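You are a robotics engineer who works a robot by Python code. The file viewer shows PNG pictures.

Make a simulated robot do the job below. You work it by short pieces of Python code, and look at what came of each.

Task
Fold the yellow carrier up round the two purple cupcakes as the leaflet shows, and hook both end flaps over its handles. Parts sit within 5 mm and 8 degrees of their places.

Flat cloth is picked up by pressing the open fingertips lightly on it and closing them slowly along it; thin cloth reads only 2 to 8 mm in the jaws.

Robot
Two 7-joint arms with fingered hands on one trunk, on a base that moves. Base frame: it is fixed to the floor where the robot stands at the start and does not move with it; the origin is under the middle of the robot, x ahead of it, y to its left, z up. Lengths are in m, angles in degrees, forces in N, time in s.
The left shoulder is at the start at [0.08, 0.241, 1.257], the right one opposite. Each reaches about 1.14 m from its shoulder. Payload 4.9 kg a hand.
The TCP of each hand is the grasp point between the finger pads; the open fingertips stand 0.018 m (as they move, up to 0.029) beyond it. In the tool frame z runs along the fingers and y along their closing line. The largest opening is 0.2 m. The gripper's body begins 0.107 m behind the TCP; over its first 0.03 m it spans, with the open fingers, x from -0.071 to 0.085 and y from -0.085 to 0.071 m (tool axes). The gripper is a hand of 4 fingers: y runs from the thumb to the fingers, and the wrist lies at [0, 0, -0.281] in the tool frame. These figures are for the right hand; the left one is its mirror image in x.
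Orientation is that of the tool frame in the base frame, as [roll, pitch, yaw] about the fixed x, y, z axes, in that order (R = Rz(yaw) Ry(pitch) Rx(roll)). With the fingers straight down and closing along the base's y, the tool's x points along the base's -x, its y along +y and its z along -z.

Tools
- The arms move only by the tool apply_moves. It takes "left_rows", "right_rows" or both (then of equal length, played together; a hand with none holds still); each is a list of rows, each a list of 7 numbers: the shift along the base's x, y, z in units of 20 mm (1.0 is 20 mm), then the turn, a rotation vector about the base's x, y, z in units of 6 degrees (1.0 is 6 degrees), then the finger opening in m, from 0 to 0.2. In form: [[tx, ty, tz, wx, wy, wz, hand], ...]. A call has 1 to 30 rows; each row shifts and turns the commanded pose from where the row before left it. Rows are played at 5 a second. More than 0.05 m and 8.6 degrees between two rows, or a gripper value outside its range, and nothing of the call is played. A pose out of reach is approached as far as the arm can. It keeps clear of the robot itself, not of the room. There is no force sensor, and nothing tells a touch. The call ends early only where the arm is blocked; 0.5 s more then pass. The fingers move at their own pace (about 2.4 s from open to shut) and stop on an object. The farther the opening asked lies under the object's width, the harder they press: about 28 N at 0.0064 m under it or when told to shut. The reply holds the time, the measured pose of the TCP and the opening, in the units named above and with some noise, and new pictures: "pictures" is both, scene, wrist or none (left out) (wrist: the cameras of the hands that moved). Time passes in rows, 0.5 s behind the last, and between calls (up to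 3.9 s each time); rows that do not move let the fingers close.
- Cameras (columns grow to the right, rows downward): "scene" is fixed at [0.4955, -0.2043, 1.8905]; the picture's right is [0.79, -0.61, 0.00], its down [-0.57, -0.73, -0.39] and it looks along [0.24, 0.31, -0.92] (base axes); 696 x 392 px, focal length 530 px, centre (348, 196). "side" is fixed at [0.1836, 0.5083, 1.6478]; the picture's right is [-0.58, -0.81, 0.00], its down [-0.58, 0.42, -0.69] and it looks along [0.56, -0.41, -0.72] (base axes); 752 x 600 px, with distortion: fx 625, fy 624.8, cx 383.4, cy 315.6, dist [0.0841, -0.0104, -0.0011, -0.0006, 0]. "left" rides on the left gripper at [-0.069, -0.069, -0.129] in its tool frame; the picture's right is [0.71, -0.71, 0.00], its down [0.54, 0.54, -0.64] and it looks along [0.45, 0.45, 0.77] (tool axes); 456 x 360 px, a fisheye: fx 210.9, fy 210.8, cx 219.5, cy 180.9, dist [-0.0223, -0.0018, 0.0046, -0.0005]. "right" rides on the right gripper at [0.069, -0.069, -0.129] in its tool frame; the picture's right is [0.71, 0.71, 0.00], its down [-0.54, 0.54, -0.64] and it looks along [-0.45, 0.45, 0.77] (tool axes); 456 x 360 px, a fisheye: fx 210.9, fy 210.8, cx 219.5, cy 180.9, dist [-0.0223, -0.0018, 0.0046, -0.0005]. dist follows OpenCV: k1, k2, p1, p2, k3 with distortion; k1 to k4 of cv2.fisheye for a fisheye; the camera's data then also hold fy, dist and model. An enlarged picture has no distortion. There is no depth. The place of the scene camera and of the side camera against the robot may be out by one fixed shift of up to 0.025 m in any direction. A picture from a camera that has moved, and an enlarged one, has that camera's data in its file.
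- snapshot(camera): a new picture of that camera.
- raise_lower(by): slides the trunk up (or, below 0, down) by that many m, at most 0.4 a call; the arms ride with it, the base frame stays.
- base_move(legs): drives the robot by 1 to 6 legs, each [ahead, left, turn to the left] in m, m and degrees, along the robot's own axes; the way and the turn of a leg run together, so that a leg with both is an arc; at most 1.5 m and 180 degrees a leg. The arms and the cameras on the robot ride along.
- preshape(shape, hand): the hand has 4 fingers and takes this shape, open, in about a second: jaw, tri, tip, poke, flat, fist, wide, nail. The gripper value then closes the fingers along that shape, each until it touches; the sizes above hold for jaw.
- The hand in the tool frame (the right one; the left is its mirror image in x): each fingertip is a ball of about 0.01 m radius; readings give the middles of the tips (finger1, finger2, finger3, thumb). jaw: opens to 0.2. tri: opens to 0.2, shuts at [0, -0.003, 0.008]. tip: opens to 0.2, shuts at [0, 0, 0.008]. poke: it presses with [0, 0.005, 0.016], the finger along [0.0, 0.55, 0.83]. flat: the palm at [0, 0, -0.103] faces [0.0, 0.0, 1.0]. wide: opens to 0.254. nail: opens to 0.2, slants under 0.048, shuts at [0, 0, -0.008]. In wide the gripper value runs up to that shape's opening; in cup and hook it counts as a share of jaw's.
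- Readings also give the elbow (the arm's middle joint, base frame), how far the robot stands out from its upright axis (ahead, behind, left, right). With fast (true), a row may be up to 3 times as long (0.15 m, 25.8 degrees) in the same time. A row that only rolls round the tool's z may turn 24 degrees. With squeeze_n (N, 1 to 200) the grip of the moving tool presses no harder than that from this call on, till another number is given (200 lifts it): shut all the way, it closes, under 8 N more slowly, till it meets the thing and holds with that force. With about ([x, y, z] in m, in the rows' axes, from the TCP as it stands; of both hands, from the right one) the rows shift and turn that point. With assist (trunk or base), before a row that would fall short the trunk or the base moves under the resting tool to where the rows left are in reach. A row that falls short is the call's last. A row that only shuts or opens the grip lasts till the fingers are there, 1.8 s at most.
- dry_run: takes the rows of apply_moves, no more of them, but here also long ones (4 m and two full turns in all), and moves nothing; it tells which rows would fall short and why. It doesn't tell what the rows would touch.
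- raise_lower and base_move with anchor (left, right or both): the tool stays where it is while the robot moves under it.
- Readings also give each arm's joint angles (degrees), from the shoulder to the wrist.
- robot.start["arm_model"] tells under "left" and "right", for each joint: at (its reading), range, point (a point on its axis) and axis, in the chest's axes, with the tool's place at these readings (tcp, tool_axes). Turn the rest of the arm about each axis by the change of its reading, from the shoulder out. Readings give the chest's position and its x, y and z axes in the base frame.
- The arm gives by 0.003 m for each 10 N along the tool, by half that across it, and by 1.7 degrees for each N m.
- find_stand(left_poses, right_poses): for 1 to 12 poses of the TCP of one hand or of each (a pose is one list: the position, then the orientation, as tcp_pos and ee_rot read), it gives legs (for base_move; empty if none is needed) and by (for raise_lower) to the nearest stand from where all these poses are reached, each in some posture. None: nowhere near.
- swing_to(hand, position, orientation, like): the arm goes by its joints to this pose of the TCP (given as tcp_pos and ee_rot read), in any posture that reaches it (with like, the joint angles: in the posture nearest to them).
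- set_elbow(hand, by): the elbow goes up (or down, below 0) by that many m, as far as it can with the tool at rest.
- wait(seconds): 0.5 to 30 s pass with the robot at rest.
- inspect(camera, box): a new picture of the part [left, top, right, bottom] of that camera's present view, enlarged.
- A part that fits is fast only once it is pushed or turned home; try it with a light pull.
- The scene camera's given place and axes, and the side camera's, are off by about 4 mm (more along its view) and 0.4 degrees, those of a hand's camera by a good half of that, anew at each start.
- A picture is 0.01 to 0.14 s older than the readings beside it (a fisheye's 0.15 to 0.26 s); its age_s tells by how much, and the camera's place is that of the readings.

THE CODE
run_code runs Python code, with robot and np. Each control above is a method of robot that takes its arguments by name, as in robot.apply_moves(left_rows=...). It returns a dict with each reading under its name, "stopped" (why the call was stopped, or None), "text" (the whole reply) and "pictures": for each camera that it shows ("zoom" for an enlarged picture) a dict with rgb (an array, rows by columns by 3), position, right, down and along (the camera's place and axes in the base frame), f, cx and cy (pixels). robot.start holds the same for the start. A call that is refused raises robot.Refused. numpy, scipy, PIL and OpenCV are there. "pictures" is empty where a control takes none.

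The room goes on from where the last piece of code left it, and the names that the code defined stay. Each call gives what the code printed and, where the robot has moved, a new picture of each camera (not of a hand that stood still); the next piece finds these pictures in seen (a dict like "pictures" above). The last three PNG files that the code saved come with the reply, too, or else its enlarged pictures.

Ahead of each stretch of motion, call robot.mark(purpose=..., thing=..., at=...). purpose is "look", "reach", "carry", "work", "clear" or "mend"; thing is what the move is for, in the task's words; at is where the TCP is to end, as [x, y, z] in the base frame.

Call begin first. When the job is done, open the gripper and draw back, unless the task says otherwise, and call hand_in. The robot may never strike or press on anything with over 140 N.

Request:
begin()

```text
The code runs in /workdir/runs/start0.
t: 0.0
left_tcp_pos: [0.7084, 0.4026, 1.1275]
left_ee_rot: [180.0, -0.1, -180.0]
left_grip_width: 0.1999
left_shape: jaw
left_fingertips: [[-0.1099, 0.0002, 0.0078], [-0.0005, 0.1093, 0.0076], [0.1105, -0.0002, 0.0078], [0.0003, -0.1098, 0.0077]]
left_joint angles: [54.4, 85.1, -64.5, 91.6, 85.2, -115.4, 125.0]
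left_elbow: [0.3734, 0.5832, 1.2367]
right_tcp_pos: [0.6291, -0.2511, 1.0796]
right_ee_rot: [-179.9, 0.0, -179.9]
right_grip_width: 0.1999
right_shape: jaw
right_fingertips: [[0.1091, 0.0001, 0.0083], [0.0007, 0.1081, 0.0079], [-0.1087, -0.0008, 0.0076], [-0.0005, -0.1101, 0.0083]]
right_joint angles: [49.3, 79.0, -66.8, 111.5, 87.4, -115.3, -30.7]
right_elbow: [0.3985, -0.553, 1.1877]
trunk travel left (down, up): [-0.275, 0.565]
robot x, y, heading: [0.0016, 0.0038, 0.4]
stands out: [0.828, 0.3, 0.672, 0.641]
chest position: [0.0054, 0.0015, 1.2558]
chest axes: [[1.0, 0.0, -0.0049], [0.0, 1.0, -0.0004], [0.0049, 0.0004, 1.0]]
at 0 s; pictures: scene, right, left, side
```

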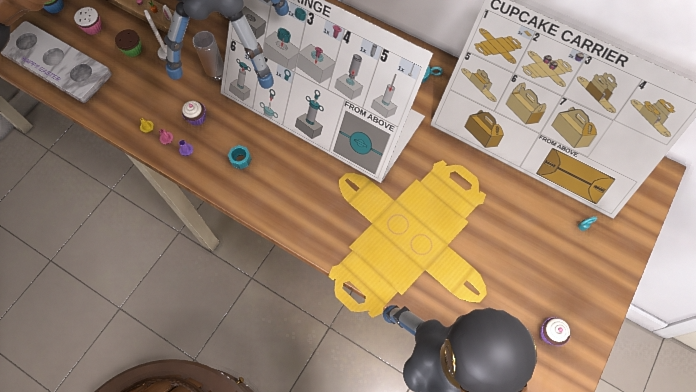

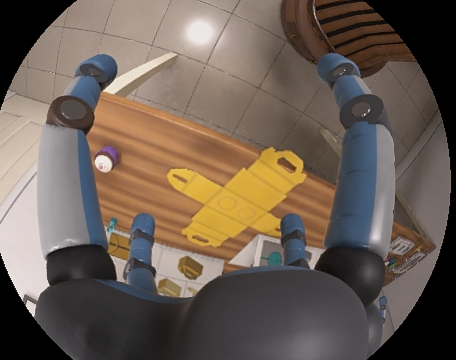

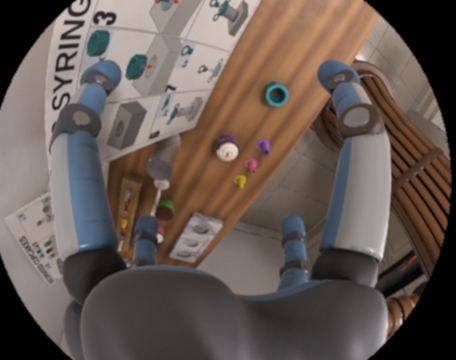

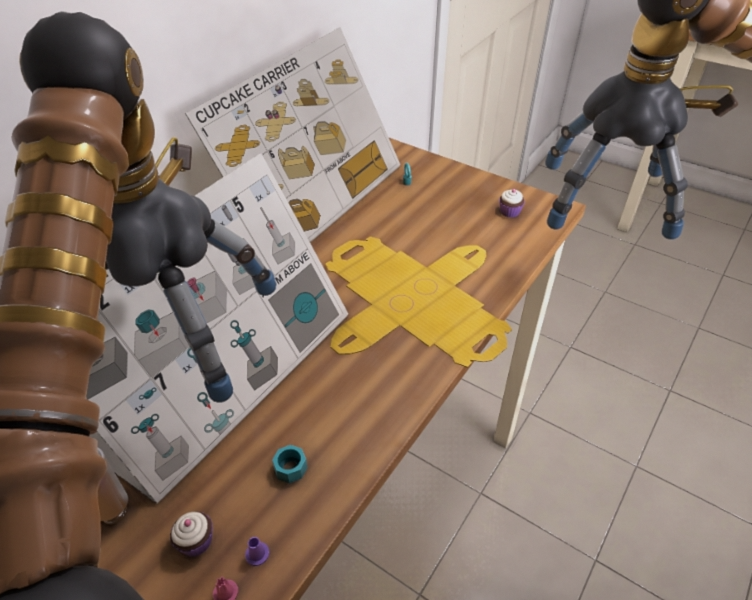

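```python
from PIL import Image
print(robot.start.keys())
def sv(p,name):
    Image.fromarray(p['rgb']).save(name)
r=robot.inspect(camera='scene',box=[440,0,696,220]); z1=r['pictures']['zoom']; sv(z1,'a.png'); print(z1['rgb'].shape, {k:v for k,v in z1.items() if k!='rgb'})
r=robot.inspect(camera='scene',box=[315,150,505,325]); z2=r['pictures']['zoom']; sv(z2,'b.png'); print(z2['rgb'].shape, {k:v for k,v in z2.items() if k!='rgb'})
r=robot.inspect(camera='side',box=[315,220,525,380]); z3=r['pictures']['zoom']; sv(z3,'c.png'); print(z3['rgb'].shape, {k:v for k,v in z3.items() if k!='rgb'})
print(robot.start['arm_model'])
print(robot.start['text'])
```

```text
dict_keys(['stopped', 'text', 't', 'left_tcp_pos', 'left_ee_rot', 'left_grip_width', 'left_shape', 'left_fingertips', 'left_joint angles', 'left_elbow', 'right_tcp_pos', 'right_ee_rot', 'right_grip_width', 'right_shape', 'right_fingertips', 'right_joint angles', 'right_elbow', 'trunk travel left (down, up)', 'robot x, y, heading', 'stands out', 'chest position', 'chest axes', 'pictures', 'arm_model'])
(392, 696, 3) {'position': array([ 0.4955, -0.2043,  1.8905]), 'right': array([ 0.7891, -0.6142,  0.    ]), 'down': array([-0.5651, -0.7261, -0.3917]), 'along': array([ 0.2406,  0.3091, -0.9201]), 'f': 944.6, 'cx': 75.9, 'cy': 349.2, 'age_s': 0.112}
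(392, 696, 3) {'position': array([ 0.4955, -0.2043,  1.8905]), 'right': array([ 0.7891, -0.6142,  0.    ]), 'down': array([-0.5651, -0.7261, -0.3917]), 'along': array([ 0.2406,  0.3091, -0.9201]), 'f': 1187.5, 'cx': 209.1, 'cy': 103.0, 'age_s': 0.112}
(599, 752, 3) {'position': array([0.1836, 0.5083, 1.6478]), 'right': array([-0.5845, -0.8114,  0.    ]), 'down': array([-0.5835,  0.4203, -0.6949]), 'along': array([ 0.5639, -0.4062, -0.7191]), 'f': 2244.7, 'cx': 245.3, 'cy': 355.1, 'age_s': 0.12}
{'left': {'at': [54.39, 85.12, -64.52, 91.6, 85.2, -115.35, 124.99], 'range': [[-107.0, 107.0], [-66.0, 124.0], [-147.0, 147.0], [2.0, 147.0], [-164.0, 164.0], [-115.0, 115.0], [-172.0, 172.0]], 'point': [[0.0733, 0.2404, 0.1109], [0.0739, 0.2404, 0.0006], [0.1518, 0.3491, -0.0104], [0.3647, 0.5822, -0.0181], [0.4869, 0.5466, 0.0363], [0.6936, 0.4011, 0.1582], [0.6943, 0.4011, 0.0882]], 'axis': [[-0.0049, -0.0004, 1.0], [0.813, -0.5823, 0.0037], [-0.5806, -0.8101, 0.0819], [0.3094, -0.3126, -0.8981], [-0.7366, 0.5185, -0.4343], [-0.5734, -0.8193, -0.0055], [-0.0087, -0.0007, 1.0]], 'slides': [False, False, False, False, False, False, False], 'tcp': [0.6961, 0.4013, -0.1225], 'tool_axes': [[-1.0, -0.0001, -0.0087], [-0.0001, 1.0, 0.0007], [0.0087, 0.0007, -1.0]]}, 'right': {'at': [49.31, 79.0, -66.85, 111.45, 87.44, -115.32, -30.72], 'range': [[-107.0, 107.0], [-66.0, 124.0], [-147.0, 147.0], [2.0, 147.0], [-164.0, 164.0], [-115.0, 115.0], [-172.0, 172.0]], 'point': [[0.0733, -0.2415, 0.1107], [0.0739, -0.2415, 0.0004], [0.1599, -0.3413, -0.0248], [0.3913, -0.5518, -0.0675], [0.4878, -0.4696, -0.0119], [0.6164, -0.2515, 0.1093], [0.6171, -0.2515, 0.0393]], 'axis': [[0.0049, 0.0004, -1.0], [-0.7582, -0.652, -0.004], [0.641, -0.7442, -0.188], [-0.1881, -0.3898, 0.9015], [0.4582, 0.777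, 0.4316], [0.8594, -0.5112, 0.0079], [0.0091, -0.0003, -1.0]], 'slides': [False, False, False, False, False, False, False], 'tcp': [0.619, -0.2516, -0.1714], 'tool_axes': [[-1.0, 0.0005, -0.0091], [0.0005, 1.0, -0.0003], [0.0091, -0.0003, -1.0]]}}
t: 0.0
left_tcp_pos: [0.7084, 0.4026, 1.1275]
left_ee_rot: [180.0, -0.1, -180.0]
left_grip_width: 0.1999
left_shape: jaw
left_fingertips: [[-0.1099, 0.0002, 0.0078], [-0.0005, 0.1093, 0.0076], [0.1105, -0.0002, 0.0078], [0.0003, -0.1098, 0.0077]]
left_joint angles: [54.4, 85.1, -64.5, 91.6, 85.2, -115.4, 125.0]
left_elbow: [0.3734, 0.5832, 1.2367]
right_tcp_pos: [0.6291, -0.2511, 1.0796]
right_ee_rot: [-179.9, 0.0, -179.9]
right_grip_width: 0.1999
right_shape: jaw
right_fingertips: [[0.1091, 0.0001, 0.0083], [0.0007, 0.1081, 0.0079], [-0.1087, -0.0008, 0.0076], [-0.0005, -0.1101, 0.0083]]
right_joint angles: [49.3, 79.0, -66.8, 111.5, 87.4, -115.3, -30.7]
right_elbow: [0.3985, -0.553, 1.1877]
trunk travel left (down, up): [-0.275, 0.565]
robot x, y, heading: [0.0016, 0.0038, 0.4]
stands out: [0.828, 0.3, 0.672, 0.641]
chest position: [0.0054, 0.0015, 1.2558]
chest axes: [[1.0, 0.0, -0.0049], [0.0, 1.0, -0.0004], [0.0049, 0.0004, 1.0]]
at 0 s; pictures: a.png, b.png, c.png
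```

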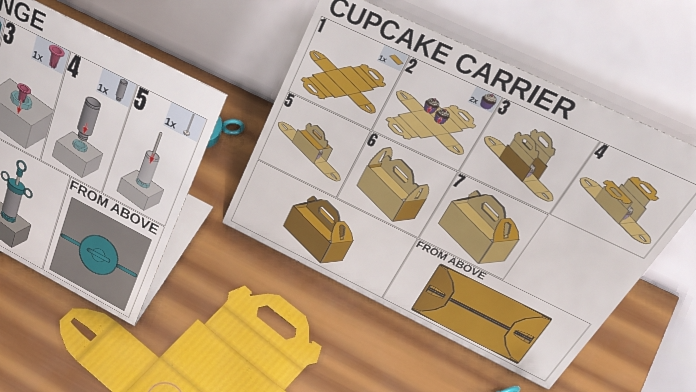

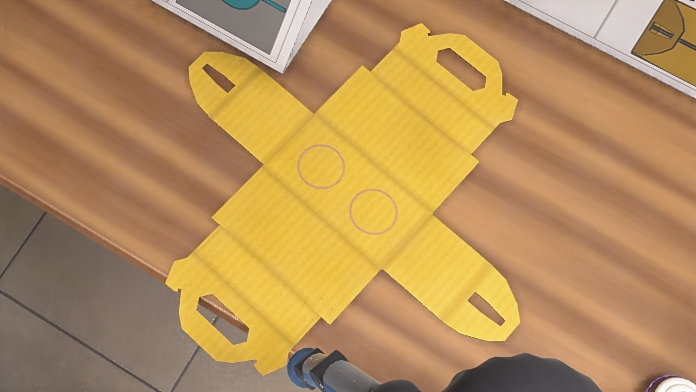

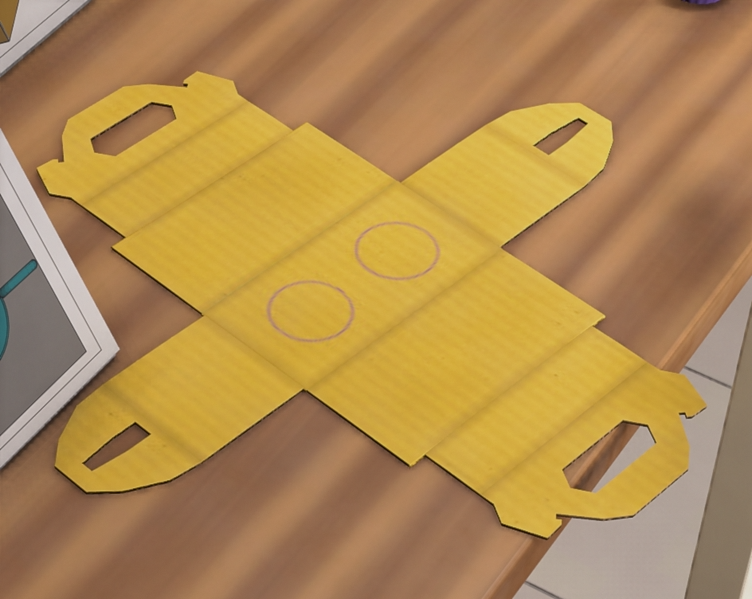

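```python
def zoom(cam,box,name):
    r=robot.inspect(camera=cam,box=box); z=r['pictures']['zoom']; sv(z,name); return z
zoom('scene',[455,10,575,100],'a.png')
zoom('scene',[570,50,696,145],'b.png')
zoom('scene',[490,75,610,155],'c.png')
```

```text
at 0 s; pictures: a.png, b.png, c.png
```

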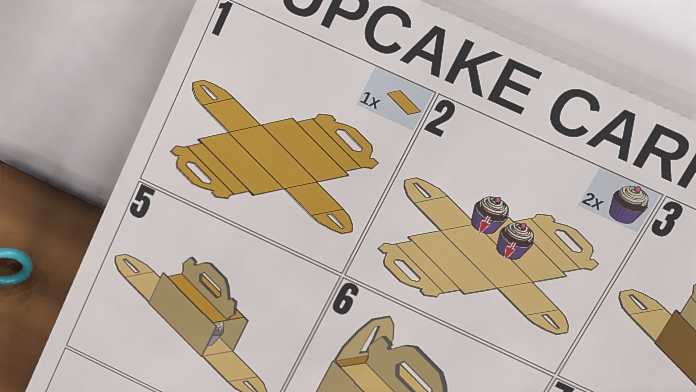

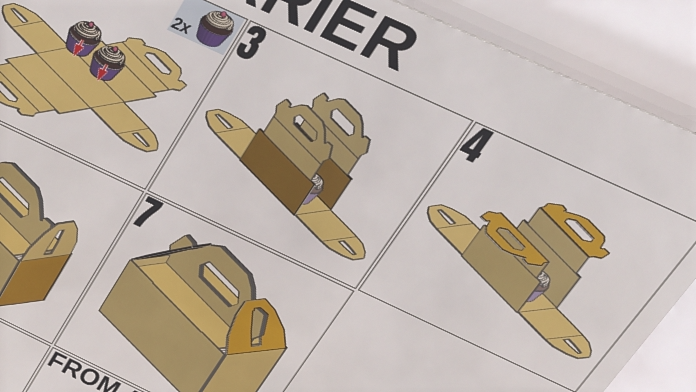

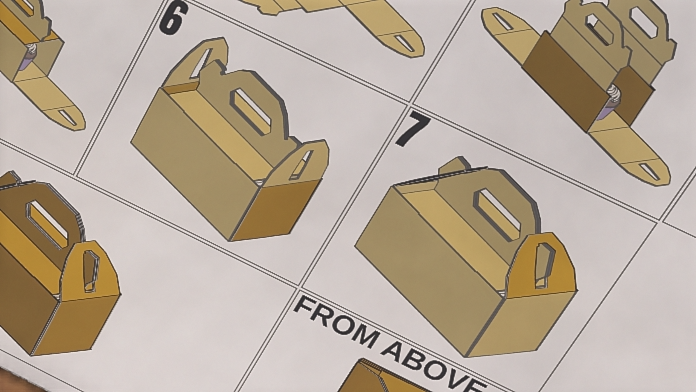

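```python
zoom('scene',[440,90,540,160],'a.png')
zoom('scene',[525,135,630,215],'b.png')
zoom('side',[200,50,400,240],'c.png')
```

```text
at 0 s; pictures: a.png, b.png, c.png
```

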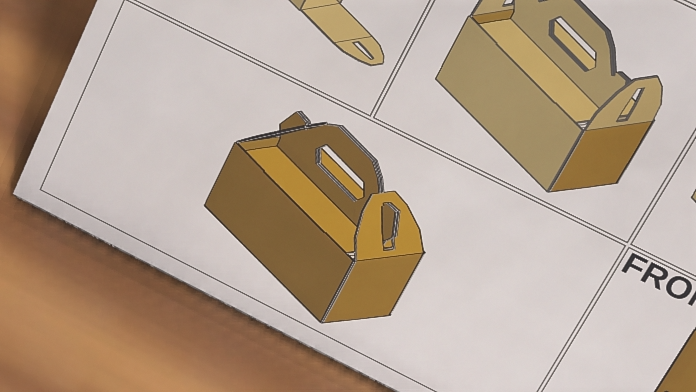

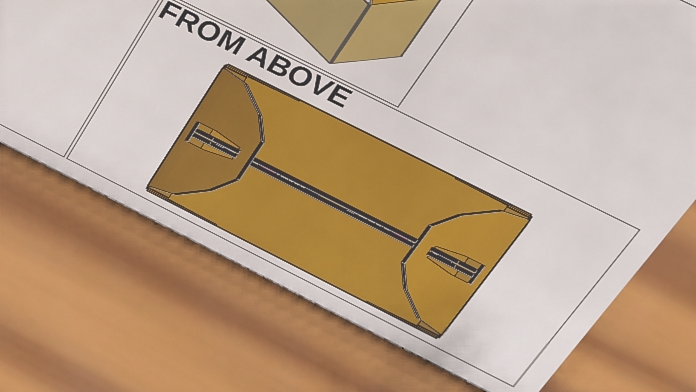

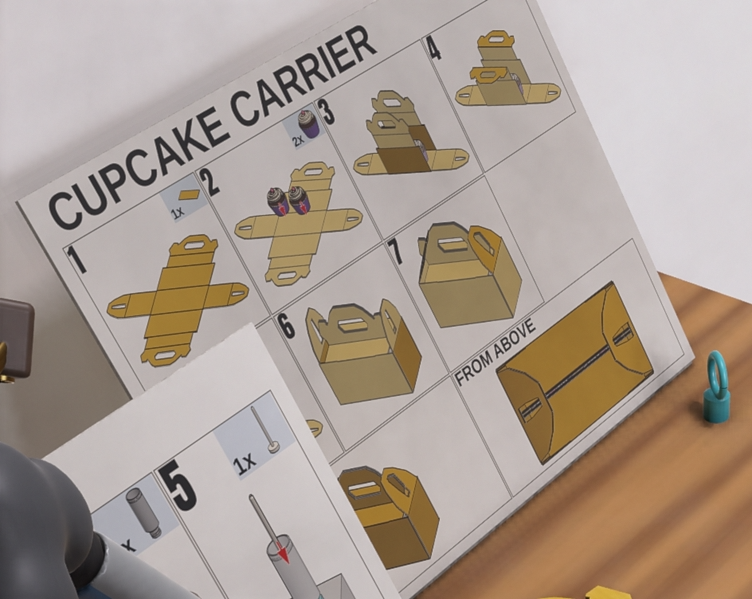

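```python
import cv2, pickle
for k,v in robot.start['pictures'].items():
    print(k,{a:b for a,b in v.items() if a!='rgb'})
zR=zoom('right',[155,135,320,265],'a.png'); print({a:b for a,b in zR.items() if a!='rgb'})
zS1=zoom('scene',[400,155,500,235],'b.png')
zS2=zoom('scene',[320,240,420,320],'c.png')
```

```text
scene {'position': array([ 0.4955, -0.2043,  1.8905]), 'right': array([ 0.7891, -0.6142,  0.    ]), 'down': array([-0.5651, -0.7261, -0.3917]), 'along': array([ 0.2406,  0.3091, -0.9201]), 'f': 530.1, 'cx': 348.0, 'cy': 196.0, 'age_s': 0.112}
right {'position': array([ 0.5606, -0.3188,  1.2093]), 'right': array([-0.7067,  0.7075, -0.0013]), 'down': array([0.5426, 0.5431, 0.6409]), 'along': array([ 0.4541,  0.4522, -0.7676]), 'f': 210.9, 'cx': 219.5, 'cy': 180.9, 'fy': 210.8, 'dist': array([-0.0223, -0.0018,  0.0046, -0.0005]), 'model': 'fisheye', 'age_s': 0.233}
left {'position': array([0.7771, 0.3324, 1.2574]), 'right': array([-7.066e-01, -7.076e-01, -1.000e-04]), 'down': array([-0.541 ,  0.5402,  0.6446]), 'along': array([-0.4561,  0.4556, -0.7645]), 'f': 210.9, 'cx': 219.5, 'cy': 180.9, 'fy': 210.8, 'dist': array([-0.0223, -0.0018,  0.0046, -0.0005]), 'model': 'fisheye', 'age_s': 0.213}
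side {'position': array([0.1836, 0.5083, 1.6478]), 'right': array([-0.5845, -0.8114,  0.    ]), 'down': array([-0.5835,  0.4203, -0.6949]), 'along': array([ 0.5639, -0.4062, -0.7191]), 'f': 625.0, 'cx': 383.4, 'cy': 315.6, 'fy': 624.8, 'dist': array([ 0.0841, -0.0104, -0.0011, -0.0006,  0.    ]), 'model': 'radial', 'age_s': 0.12}
{'position': array([ 0.5606, -0.3188,  1.2093]), 'right': array([-0.7067,  0.7075, -0.0013]), 'down': array([0.5426, 0.5431, 0.6409]), 'along': array([ 0.4541,  0.4522, -0.7676]), 'f': 510.9, 'cx': 171.9, 'cy': 170.8, 'age_s': 0.233}
at 0 s; pictures: a.png, b.png, c.png
```

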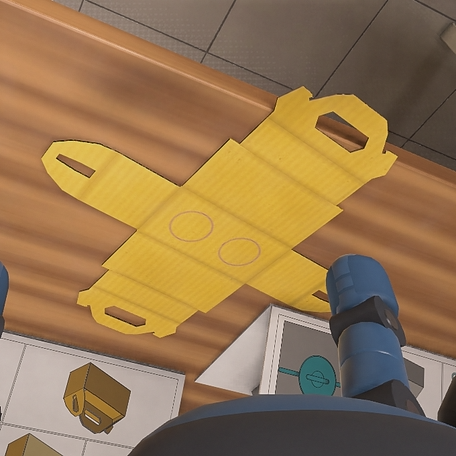

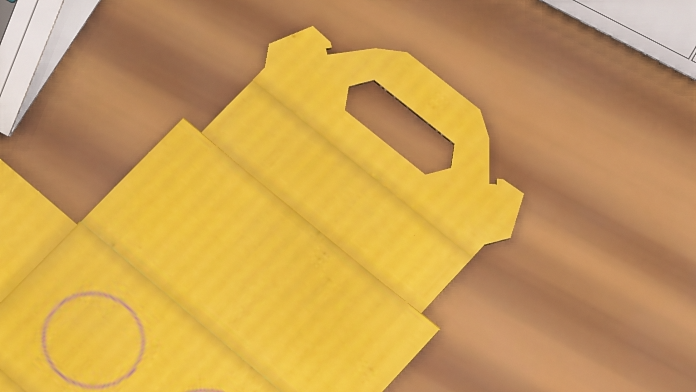

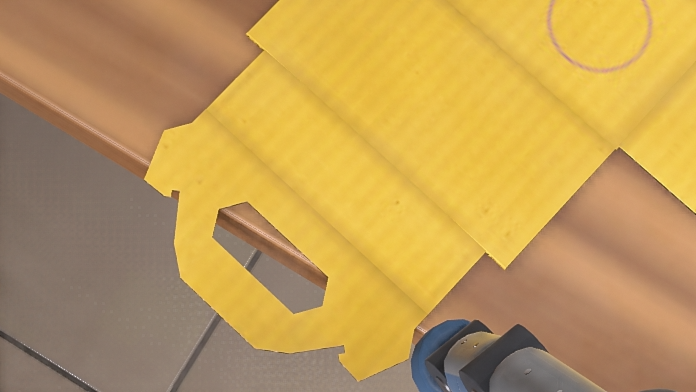

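```python
def ray(p,u,v):
    if p.get('model')=='fisheye':
        K=np.array([[p['f'],0,p['cx']],[0,p['fy'],p['cy']],[0,0,1]])
        x,y=cv2.fisheye.undistortPoints(np.array([[[u,v]]],float),K,np.array(p['dist']))[0,0]
    elif p.get('model')=='radial':
        K=np.array([[p['f'],0,p['cx']],[0,p['fy'],p['cy']],[0,0,1]])
        x,y=cv2.undistortPoints(np.array([[[u,v]]],float),K,np.array(p['dist']))[0,0]
    else:
        x=(u-p['cx'])/p['f']; y=(v-p['cy'])/p['f']
    d=x*np.array(p['right'])+y*np.array(p['down'])+np.array(p['along'])
    return np.array(p['position']),d/np.linalg.norm(d)
def tri(*obs):
    A=np.zeros((3,3));b=np.zeros(3);rs=[]
    for p,u,v in obs:
        o,d=ray(p,u,v);M=np.eye(3)-np.outer(d,d);A+=M;b+=M@o;rs.append((o,M))
    X=np.linalg.solve(A,b)
    return X,[round(float(np.linalg.norm(M@(X-o))),4) for o,M in rs]
def onz(p,u,v,z):
    o,d=ray(p,u,v);return o+d*(z-o[2])/d[2]
np.set_printoptions(precision=4,suppress=True,linewidth=160)
P={'bFL':((316,112),(203,316),(245,284)),'bFR':((433,213),(402,181),(137,230)),'bNR':((382,268),(501,247),(181,187)),'bNL':((263,164),(303,389),(293,249)),
'wFL':((362,65),(112,246),(205,313)),'wFR':((479,161),(307,123),(102,265)),'wNL':((212,218),(413,464),(343,209)),'wNR':((331,324),(605,317),(231,138)),
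'cL':((321,166),(310,311),(239,252)),'cR':((373,211),(397,251),(191,226))}
for k,(a,b,c) in P.items():
    X,e=tri((z2,*a),(z3,*b)); Y,e2=tri((z2,*a),(z3,*b),(zR,*c))
    print(k,X,e,'| R on z',onz(zR,*c,X[2]),'|',Y,e2)
```

```text
bFL [0.8334 0.0692 0.8669] [0.0032, 0.0032] | R on z [0.8195 0.0499 0.8669] | [0.8352 0.0678 0.857 ] [0.0068, 0.0044, 0.0069]
bFR [ 0.8526 -0.0713  0.8688] [0.0031, 0.0031] | R on z [ 0.8382 -0.0895  0.8688] | [ 0.856  -0.0749  0.8568] [0.0075, 0.0048, 0.0071]
bNR [ 0.7837 -0.081   0.8683] [0.0026, 0.0026] | R on z [ 0.7699 -0.0989  0.8683] | [ 0.7854 -0.0847  0.8568] [0.0073, 0.0049, 0.0081]
bNL [0.7625 0.0596 0.8687] [0.0021, 0.0021] | R on z [0.7485 0.0386 0.8687] | [0.7631 0.0578 0.8583] [0.0065, 0.005, 0.0083]
wFL [0.8985 0.0791 0.8695] [0.0025, 0.0025] | R on z [0.8831 0.0555 0.8695] | [0.9027 0.0772 0.8575] [0.0068, 0.0049, 0.0067]
wFR [ 0.9199 -0.0599  0.8678] [0.0029, 0.0029] | R on z [ 0.9029 -0.0792  0.8678] | [ 0.9245 -0.0635  0.8551] [0.0075, 0.0051, 0.0071]
wNL [0.6939 0.0475 0.8698] [0.0019, 0.0019] | R on z [0.6822 0.0252 0.8698] | [0.6941 0.045  0.8589] [0.0069, 0.0051, 0.0087]
wNR [ 0.7164 -0.0911  0.8667] [0.0025, 0.0025] | R on z [ 0.7036 -0.1074  0.8667] | [ 0.7163 -0.0947  0.8566] [0.0073, 0.0046, 0.0088]
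cL [0.8028 0.0254 0.8688] [0.0023, 0.0023] | R on z [0.7894 0.004  0.8688] | [0.8052 0.0229 0.8572] [0.0068, 0.0049, 0.0075]
cR [ 0.812  -0.0363  0.8685] [0.0025, 0.0025] | R on z [ 0.7979 -0.0566  0.8685] | [ 0.8147 -0.0397  0.8562] [0.0073, 0.0051, 0.0077]
at 0 s; pictures: none, as the robot has not moved
```

```python
zA=zoom('side',[520,120,700,260],'a.png')
zB=zoom('side',[160,250,310,420],'b.png')
zC=zoom('scene',[130,40,290,175],'c.png')
from scipy.spatial.transform import Rotation as Rot
def Rm(e): return Rot.from_euler('xyz',e,degrees=True).as_matrix()
def proj(p,X):
    X=np.atleast_2d(X)-np.array(p['position'])
    c=np.stack([X@np.array(p['right']),X@np.array(p['down']),X@np.array(p['along'])],1)
    if p.get('model')=='fisheye':
        r=np.hypot(c[:,0],c[:,1]);th=np.arctan2(r,c[:,2]);k=p['dist']
        td=th*(1+k[0]*th**2+k[1]*th**4+k[2]*th**6+k[3]*th**8)
        return np.stack([p['f']*td*c[:,0]/r+p['cx'],p['fy']*td*c[:,1]/r+p['cy']],1)
    x=c[:,0]/c[:,2];y=c[:,1]/c[:,2]
    if p.get('model')=='radial':
        k1,k2,p1,p2,k3=p['dist'];r2=x*x+y*y;s=1+k1*r2+k2*r2**2+k3*r2**3
        x,y=x*s+2*p1*x*y+p2*(r2+2*x*x),y*s+p1*(r2+2*y*y)+2*p2*x*y
        return np.stack([p['f']*x+p['cx'],p['fy']*y+p['cy']],1)
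    return np.stack([p['f']*x+p['cx'],p['f']*y+p['cy']],1)
S=robot.start
def tips(r,h): return np.array(r[h+'_tcp_pos'])+np.array(r[h+'_fingertips'])@Rm(r[h+'_ee_rot']).T
print(tips(S,'right'),proj(zA,tips(S,'right')))
print(tips(S,'left'),proj(zB,tips(S,'left')),proj(zC,tips(S,'left')))
print(proj(z2,tips(S,'right')))
```

```text
[[ 0.52   -0.2512  1.0713]
 [ 0.6282 -0.143   1.0715]
 [ 0.7378 -0.2517  1.072 ]
 [ 0.6298 -0.3612  1.0715]] [[652.9367 492.742 ]
 [195.2628 447.5374]
 [178.8047 201.9455]
 [590.2269 237.6758]]
[[0.8183 0.4028 1.1195]
 [0.7089 0.5119 1.1199]
 [0.5979 0.4024 1.1199]
 [0.7081 0.2928 1.1198]] [[  88.36     96.5673]
 [-119.3084  433.5714]
 [ 369.8478  502.2362]
 [ 514.3058  145.1456]] [[562.0682 -54.3247]
 [322.9725 -78.2031]
 [261.0089 124.5715]
 [516.9842 151.1678]]
[[285.8217 646.5852]
 [308.1264 400.1668]
 [537.4869 428.0904]
 [534.9655 680.9075]]
at 0 s; pictures: a.png, b.png, c.png
```

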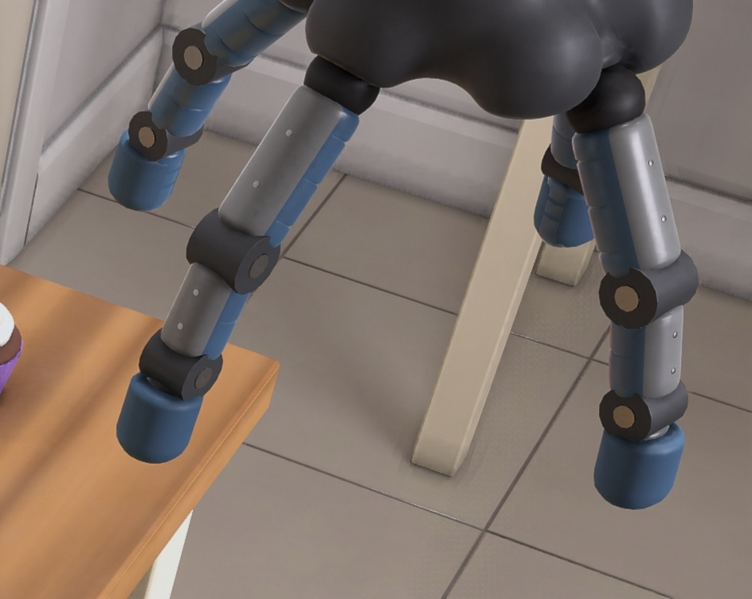

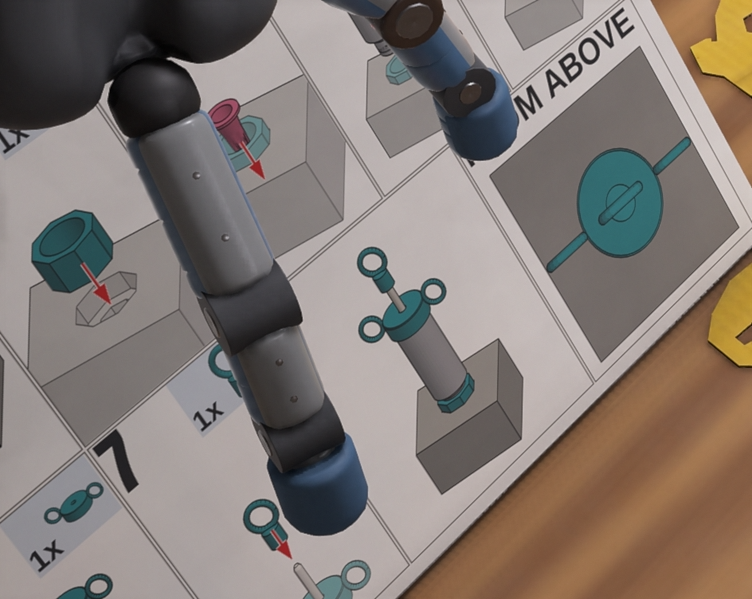

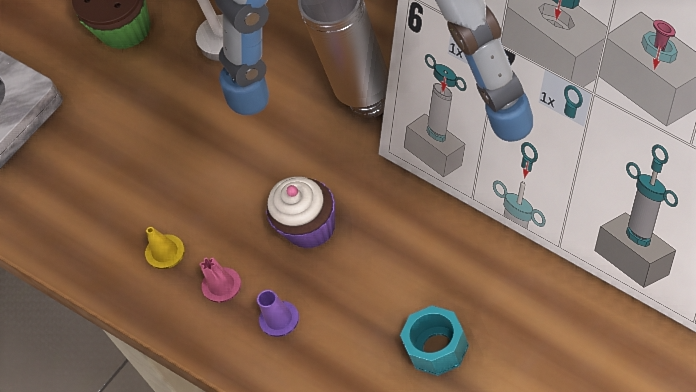

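```python
zL=zoom('left',[195,70,310,200],'a.png')
zD=zoom('side',[150,430,330,600],'b.png')
zR2=zoom('right',[80,130,140,190],'c.png')
```

```text
at 0 s; pictures: a.png, b.png, c.png
```

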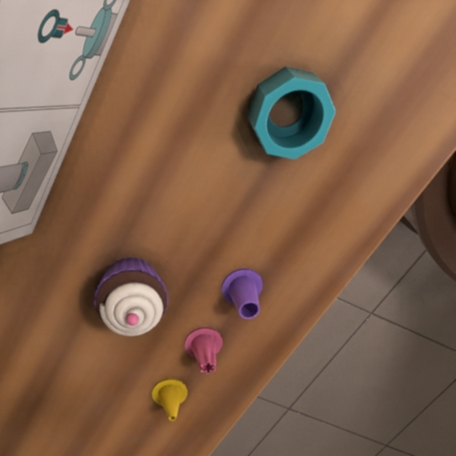

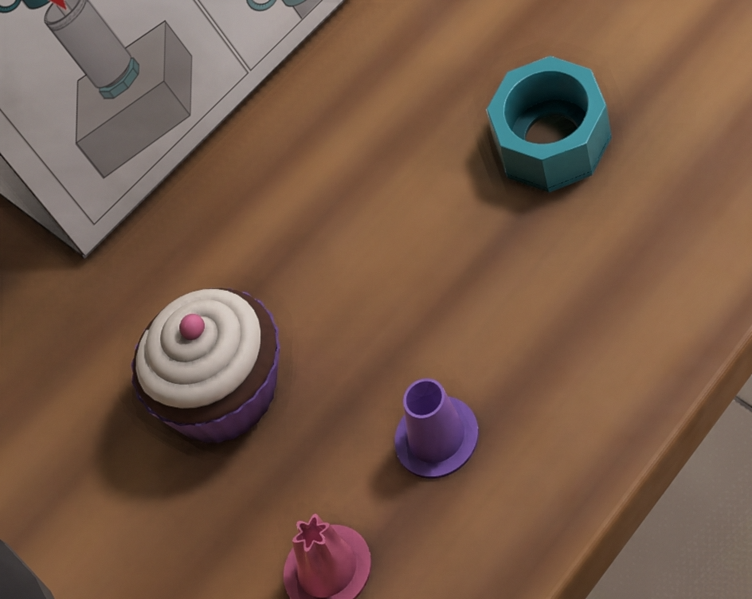

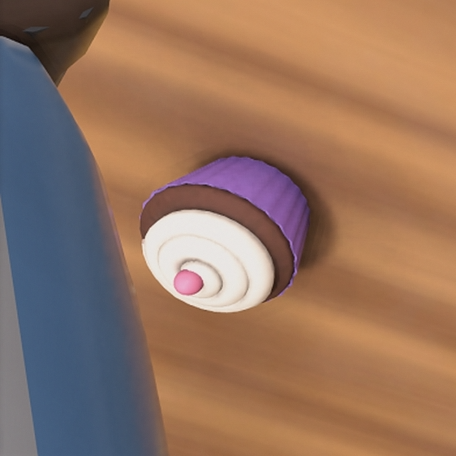

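```python
zE=zoom('side',[470,165,560,240],'a.png')
zF=zoom('scene',[510,295,610,365],'b.png')
zG=zoom('scene',[0,0,200,140],'c.png')
```

```text
at 0 s; pictures: a.png, b.png, c.png
```

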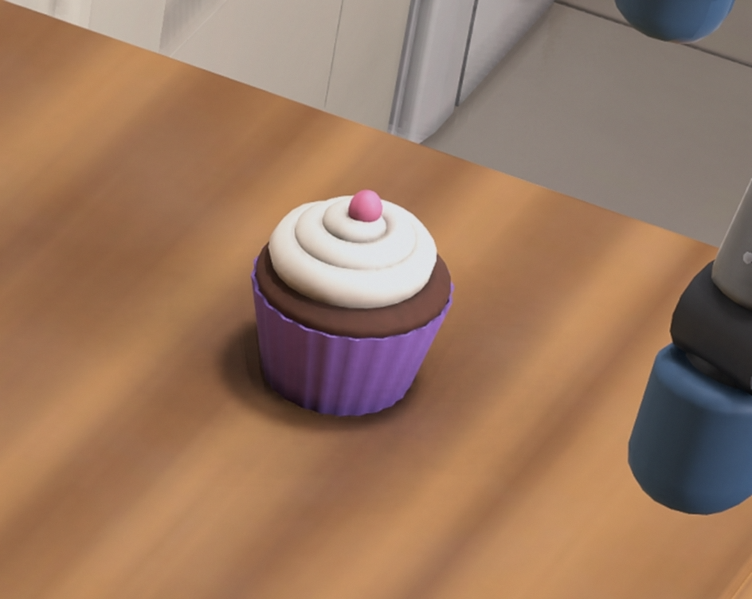

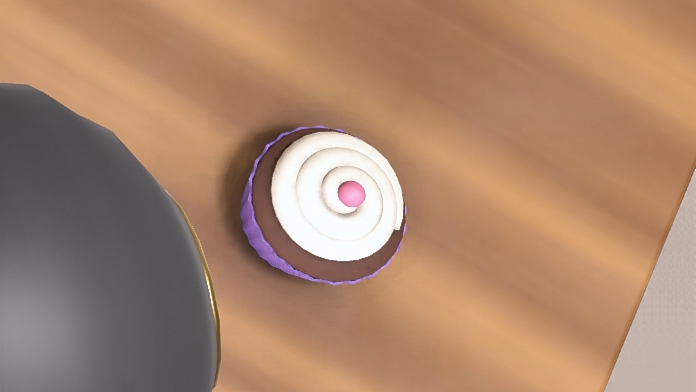

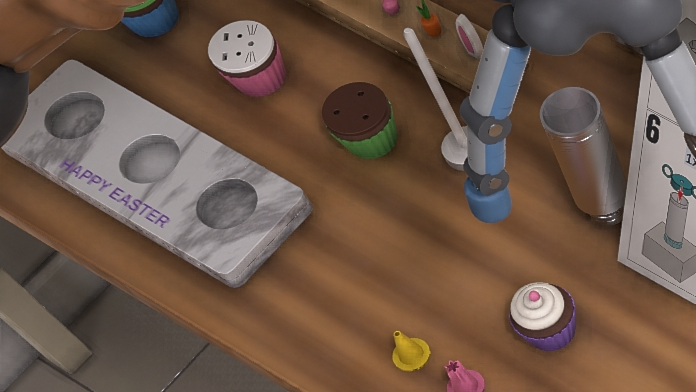

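```python
from scipy.optimize import least_squares
OBS=[] # (name, cam, pic, u, v, sigma_px)
for k,(a,b,c) in P.items():
    OBS+= [(k,'scene',z2,*a,1.0),(k,'side',z3,*b,1.2),(k,'right',zR,*c,1.0)]
OBS+=[('chL','scene',zC,292.3,191,0.7),('chL','side',zD,192,326,0.7),('chL','left',zL,132.3,319.5,0.7),
('chR','scene',zF,351.5,194,1),('chR','side',zE,365.5,206.5,1),('chR','right',zR2,188,282.5,1),
('pn','scene',zC,266.5,298.5,1),('pn','side',zD,423.5,398,1),('pn','left',zL,249.5,311,1),
('pk','scene',zC,208.5,264,1),('pk','side',zD,311,531,1),('pk','left',zL,207.5,368,1),
('nut','scene',zC,432,334,1),('nut','side',zD,546,107,1.5),('nut','left',zL,295.5,118,1),
('yn','scene',zC,150,230,1),('yn','left',zL,172.5,417.5,1)]
tr=tips(S,'right');tl=tips(S,'left')
FIX=[(tr[0],'side',zA,638,469,4),(tr[1],'side',zA,155,425,4),(tr[2],'side',zA,141,178,4),(tr[3],'side',zA,564,217,4),
(tl[2],'side',zB,320,490,4),(tl[3],'side',zB,482,124,4),(tl[2],'scene',zC,246,92,3),(tl[3],'scene',zC,511,118,3),(tr[1],'scene',z2,309,369,3)]
cams=['scene','side','left','right']
def adj(p,dp,dr):
    q=dict(p);R=Rot.from_rotvec(dr).as_matrix()
    q['position']=np.array(p['position'])+dp
    for k in('right','down','along'):q[k]=R@np.array(p[k])
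    return q
names=sorted(set(o[0] for o in OBS))
X0=np.array([tri(*[(o[2],o[3],o[4]) for o in OBS if o[0]==n])[0] for n in names])
def unpack(x):
    sh=x[:3];C={}
    for i,c in enumerate(cams):
        dp=x[3+6*i:6+6*i]+(sh if i<2 else 0);C[c]=(dp,x[6+6*i:9+6*i])
    return C,x[27:].reshape(-1,3)
def res(x):
    C,X=unpack(x);r=[x[:3]/0.02]
    for i,c in enumerate(cams):
        r+=[x[3+6*i:6+6*i]/(0.004 if i<2 else 0.0018),x[6+6*i:9+6*i]/np.radians(0.3 if i<2 else 0.18)]
    for n,c,p,u,v,s in OBS: r.append((proj(adj(p,*C[c]),X[names.index(n)])[0]-[u,v])/s)
    for T,c,p,u,v,s in FIX: r.append((proj(adj(p,*C[c]),T)[0]-[u,v])/s)
    zs=np.array([X[names.index(k)][2] for k in P]); r.append((zs-zs.mean())/0.0004)
    return np.concatenate(r)
sol=least_squares(res,np.r_[np.zeros(27),X0.ravel()],x_scale=0.001)
C,X=unpack(sol.x);print(sol.cost,len(sol.fun));print(sol.x[:3])
for c in cams:print(c,C[c][0],np.degrees(C[c][1]))
cov=np.linalg.inv(sol.jac.T@sol.jac);sd=np.sqrt(np.diag(cov))[27:].reshape(-1,3)
W=dict(zip(names,X))
for n,x,s in zip(names,X,sd):print(n,x,s)
print(np.round(sol.fun[27:],1))
```

```text
31.1624463754497 149
[-0.0054 -0.0099 -0.0137]
scene [-0.0054 -0.0119 -0.0132] [ 0.021   0.2597 -0.3261]
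side [-0.0056 -0.0083 -0.0147] [-0.1636 -0.2562 -0.2813]
left [ 0.0008  0.0004 -0.0015] [ 0.008  -0.0876 -0.0212]
right [ 0.0011  0.0013 -0.0027] [ 0.0754  0.0724 -0.0917]
bFL [0.8241 0.0561 0.8592] [0.0014 0.0009 0.0016]
bFR [ 0.8438 -0.0846  0.8595] [0.0015 0.0011 0.0016]
bNL [0.7544 0.0468 0.8595] [0.0012 0.0009 0.0016]
bNR [ 0.7748 -0.0937  0.8594] [0.0013 0.001  0.0016]
cL [0.7949 0.0121 0.8594] [0.0013 0.0009 0.0016]
cR [ 0.8035 -0.0496  0.8593] [0.0014 0.001  0.0016]
chL [0.6063 0.4813 0.9088] [0.0011 0.0011 0.0017]
chR [ 0.8794 -0.3323  0.9076] [0.0019 0.0016 0.002 ]
nut [0.6257 0.3336 0.8812] [0.001  0.0009 0.0017]
pk [0.5271 0.4789 0.8906] [0.0011 0.0011 0.0019]
pn [0.5456 0.4275 0.8909] [0.001  0.001  0.0018]
wFL [0.8909 0.065  0.8595] [0.0016 0.001  0.0016]
wFR [ 0.9104 -0.0735  0.8593] [0.0017 0.0011 0.0016]
wNL [0.6866 0.0347 0.8595] [0.0011 0.0009 0.0016]
wNR [ 0.707  -0.1029  0.8592] [0.0011 0.001  0.0016]
yn [0.5077 0.5306 0.8903] [0.0013 0.0017 0.0024]
[-1.4  0.7 -0.5 -1.3 -0.  -0.4 -0.   0.9 -0.9 -0.  -0.  -0.7 -0.2  0.4 -0.3  0.  -0.2 -0.  -0.4 -0.2  0.2  0.4 -0.9  0.3  0.6  0.2 -0.1  0.3  0.3 -0.1 -0.2
  0.6 -0.1 -0.1 -0.1  0.6  0.4 -0.   0.1  0.6 -0.3  0.2 -1.2  0.1  0.2 -0.8 -0.4  0.3  0.3  0.1 -0.1 -0.   0.3 -0.   0.2  0.4 -0.  -0.1  0.4  0.4 -0.4 -0.3
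  0.   0.   0.1 -0.5  0.5 -0.8  0.6  0.1  0.4 -0.3 -0.1 -0.4  0.2  0.1 -0.1 -0.1 -0.1 -0.3 -0.1  0.1  0.4 -0.3  0.5 -0.4  0.8  0.1 -0.4  0.4  0.3  0.3 -0.2
  0.4 -3.1  0.1  2.2  0.2  1.8  1.  -0.4 -0.2  0.  -0.8 -2.5  0.9  1.8  0.4 -0.5 -0.  -0.4  1.7 -0.4  0.3  0.1  0.2  0.2 -0.1  0.3 -0.4 -0.  -0.1]
at 0 s; pictures: none, as the robot has not moved
```

```python
def cal(p,c):
    if c in('scene','side'): return adj(p,*C[c])
    q=adj(p,np.zeros(3),np.zeros(3)); return q
def zoomc(cam,box,name=None):
    r=robot.inspect(camera=cam,box=[int(b) for b in box]); z=r['pictures']['zoom']
    if name: sv(z,name)
    return cal(z,cam)
O=(W['bFL']+W['bFR']+W['bNL']+W['bNR'])/4
ex=(W['wFL']+W['wFR']-W['wNL']-W['wNR']);ex[2]=0;ex/=np.linalg.norm(ex)
ey=(W['wFL']-W['wFR']+W['wNL']-W['wNR']+W['bFL']-W['bFR']+W['bNL']-W['bNR']);ey[2]=0;ey/=np.linalg.norm(ey)
print(O,np.degrees(np.arctan2(ex[1],ex[0])),np.degrees(np.arctan2(-ey[0],ey[1])))
yaw0=(np.arctan2(ex[1],ex[0])+np.arctan2(-ey[0],ey[1]))/2
def frame(yaw): return np.array([[np.cos(yaw),-np.sin(yaw),0],[np.sin(yaw),np.cos(yaw),0],[0,0,1]])
F0=frame(yaw0)
def ortho(p,O,F,xr,yr,z,res_=0.0005,name=None,grid=0.01):
    # picture: up=+x local, left=+y local
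    xs=np.arange(xr[1],xr[0],-res_);ys=np.arange(yr[1],yr[0],-res_)
    XX,YY=np.meshgrid(xs,ys,indexing='ij')
    Pts=O+np.stack([XX,YY,np.full_like(XX,z)],-1).reshape(-1,3)@F.T
    uv=proj(p,Pts).reshape(len(xs),len(ys),2).astype(np.float32)
    im=cv2.remap(p['rgb'],uv[...,0],uv[...,1],cv2.INTER_CUBIC).copy()
    if grid:
        ov=im.copy()
        for g in np.arange(np.ceil(xr[0]/grid),xr[1]/grid):
            i=int(round((xr[1]-g*grid)/res_));cv2.line(ov,(0,i),(im.shape[1],i),(0,0,0),1)
        for g in np.arange(np.ceil(yr[0]/grid),yr[1]/grid):
            i=int(round((yr[1]-g*grid)/res_));cv2.line(ov,(i,0),(i,im.shape[0]),(0,0,0),1)
        im=cv2.addWeighted(im,0.8,ov,0.2,0)
        for g in np.arange(np.ceil(xr[0]/grid),xr[1]/grid):
            i=int(round((xr[1]-g*grid)/res_));cv2.putText(im,'%d'%round(g*grid*1000),(2,i+4),0,0.38,(255,255,255),1)
        for g in np.arange(np.ceil(yr[0]/grid),yr[1]/grid):
            if int(g)%2==0:
                i=int(round((yr[1]-g*grid)/res_));cv2.putText(im,'%d'%round(g*grid*1000),(i-10,12),0,0.38,(255,255,255),1)
    if name: Image.fromarray(im).save(name)
    return im
ortho(cal(z3,'side'),O,F0,(-0.23,0.23),(-0.23,0.23),0,0.0005,'a.png')
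ortho(cal(zS1,'scene'),O,F0,(0.02,0.22),(-0.1,0.1),0,0.0002,'b.png')
zS3=zoomc('scene',[420,245,500,310])
ortho(zS3,O,F0,(-0.06,0.06),(-0.22,-0.06),0,0.0002,'c.png');
```

```text
[ 0.7993 -0.0188  0.8594] 8.315278121472947 8.162750845624263
at 0 s; pictures: a.png, b.png, c.png
```

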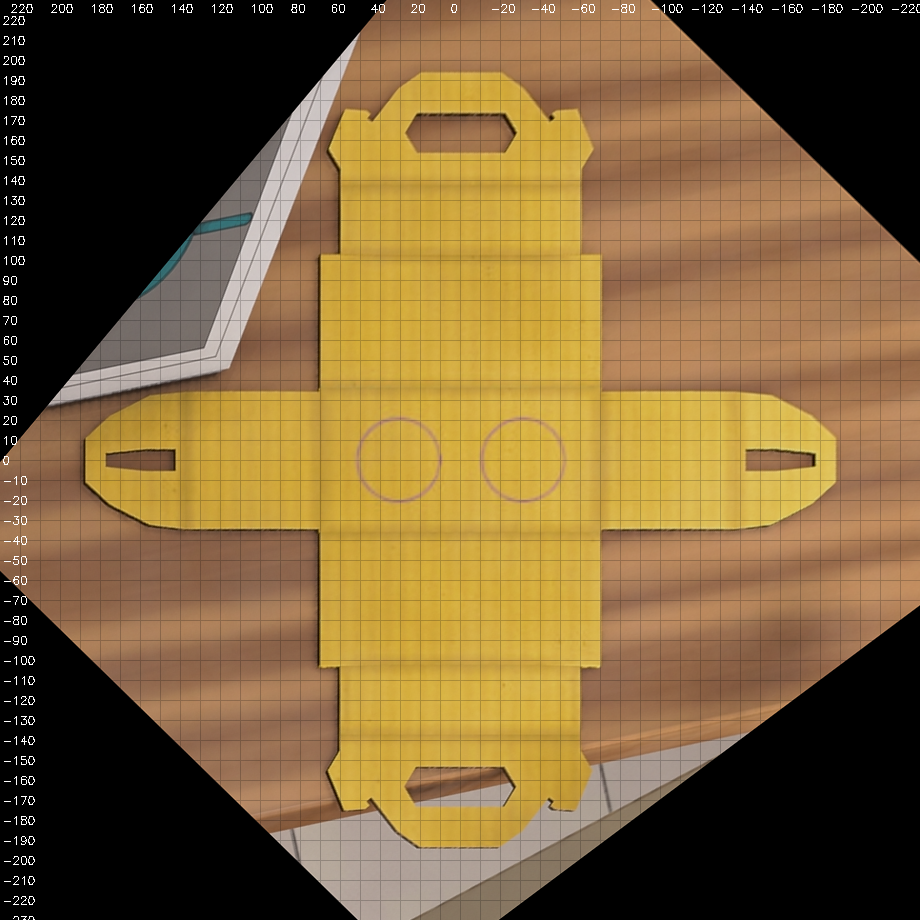

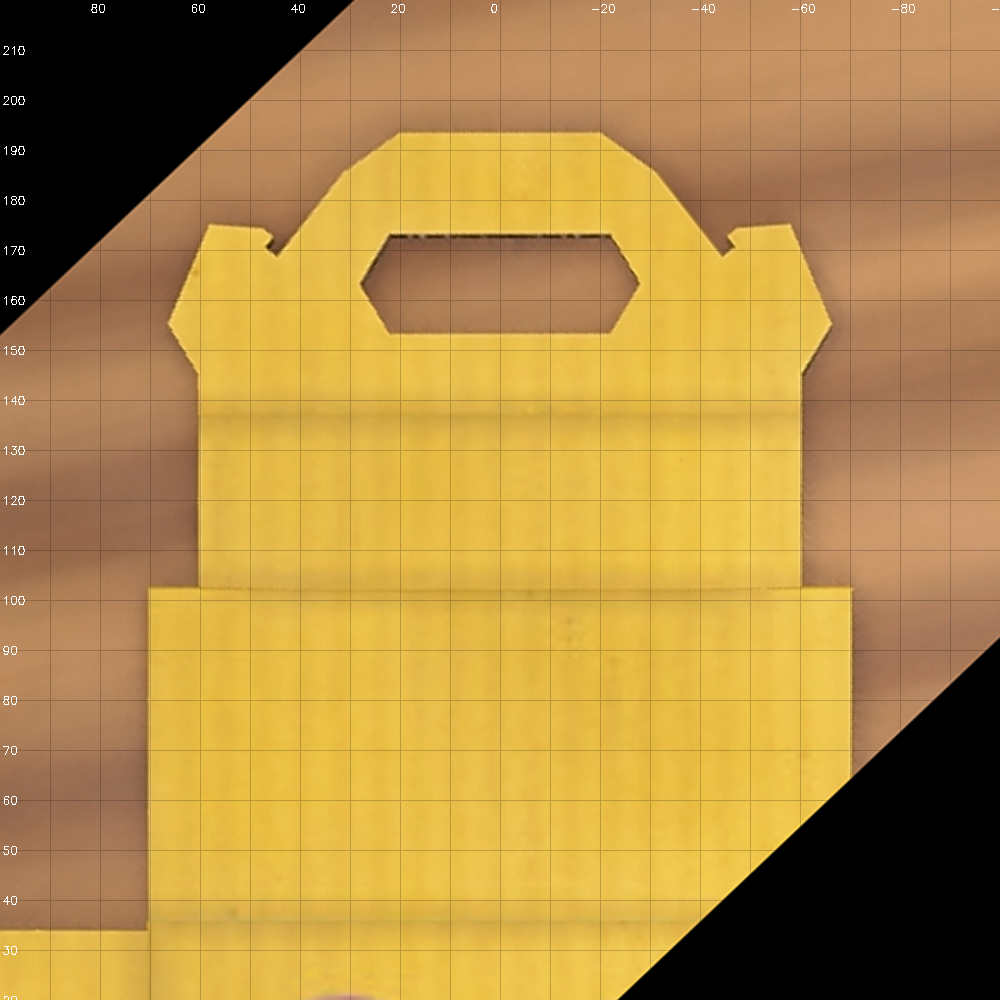

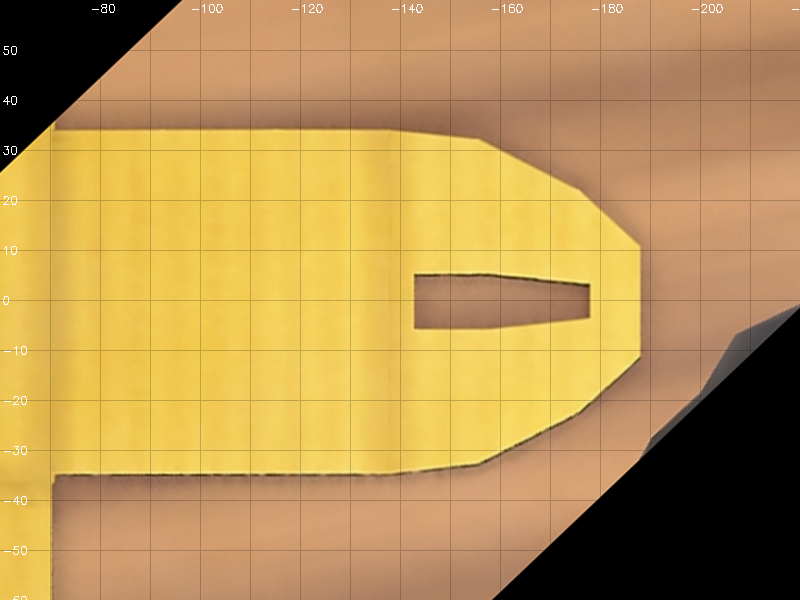

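```python
sc=cal(S['pictures']['scene'],'scene');sd_=cal(S['pictures']['side'],'side')
def loc(X,O_=None,F_=None):
    return ((np.array(X)-(O if O_ is None else O_))@(F0 if F_ is None else F_))*1000
ZT=0.8575
pts={'syr_front_R':onz(cal(z2,'scene'),283,73,ZT),'syr_front_L':onz(cal(zC,'scene'),380,155,ZT),'syr_back_R':onz(cal(z1,'scene'),212,205,ZT),
'syr_top_R':tri((cal(z1,'scene'),225,91),(sd_,263,153))[0],
'cc_front_L':onz(cal(z1,'scene'),224,221,ZT),'cc_front_R':onz(cal(z1,'scene'),548,389,ZT),
'cc_top_R':None,
'edge1':onz(sc,0,77,ZT),'edge2':onz(sc,330,272,ZT),'corner_NR':onz(sd_,586,205,ZT),'corner_FR':onz(sc,686,163,ZT),'teal':onz(sd_,407,182,ZT)}
for k,v in pts.items():
    if v is not None: print(k,v,loc(v).round())
print(tri((cal(z1,'scene'),225,91),(sd_,263,153)))
o,d=ray(sd_,339,27); o2,d2=ray(sd_,186,109)
# leaflet plane guess: top corners
for zz in (1.05,1.1,1.15): print(zz,onz(sd_,339,27,zz),onz(sd_,186,109,zz))
# cupcake profile overlay
def circ(c,r,z,n=60):
    a=np.linspace(0,2*np.pi,n);return np.stack([c[0]+r*np.cos(a),c[1]+r*np.sin(a),np.full(n,z)],1)
def draw(p,polys,name,col=(0,255,0),scale=1):
    im=p['rgb'].copy()
    if scale!=1: im=cv2.resize(im,None,fx=scale,fy=scale,interpolation=cv2.INTER_CUBIC)
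    for pl in polys:
        uv=(proj(p,pl)+0.5)*scale-0.5
        cv2.polylines(im,[np.round(uv*16).astype(np.int32)],False,col,1,cv2.LINE_AA,4)
    Image.fromarray(im).save(name)
c=W['chR']
draw(cal(zE,'side'),[circ(c,0.0175,ZT),circ(c,0.0235,ZT+0.028),circ(c,0.02,ZT+0.038)],'a.png')
c=W['chL']
draw(cal(zD,'side'),[circ(c,0.0175,ZT),circ(c,0.0235,ZT+0.028),circ(c,0.02,ZT+0.038)],'b.png')
zoomc('side',[325,315,400,375],'c.png');
```

```text
syr_front_R [0.8275 0.1059 0.8575] [ 46. 119.  -2.]
syr_front_L [0.684  0.5035 0.8575] [-39. 533.  -2.]
syr_back_R [1.0089 0.1733 0.8575] [235. 160.  -2.]
syr_top_R [0.9627 0.1558 1.1285] [187. 149. 269.]
cc_front_L [1.0053 0.1467 0.8575] [228. 134.  -2.]
cc_front_R [ 1.1489 -0.2505  0.8575] [ 313. -279.   -2.]
edge1 [0.3069 0.8592 0.8575] [-361.  940.   -2.]
edge2 [0.6255 0.0192 0.8575] [-167.   63.   -2.]
corner_NR [ 0.8023 -0.4726  0.8575] [ -62. -449.   -2.]
corner_FR [ 1.3686 -0.2632  0.8575] [ 528. -323.   -2.]
teal [ 1.0896 -0.2268  0.8575] [ 258. -247.   -2.]
(array([0.9627, 0.1558, 1.1285]), [0.0035, 0.0035])
1.05 [ 1.4481 -0.2982  1.05  ] [1.2948 0.1456 1.05  ]
1.1 [ 1.3392 -0.2297  1.1   ] [1.199 0.176 1.1  ]
1.15 [ 1.2303 -0.1613  1.15  ] [1.1033 0.2064 1.15  ]
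at 0 s; pictures: a.png, b.png, c.png
```

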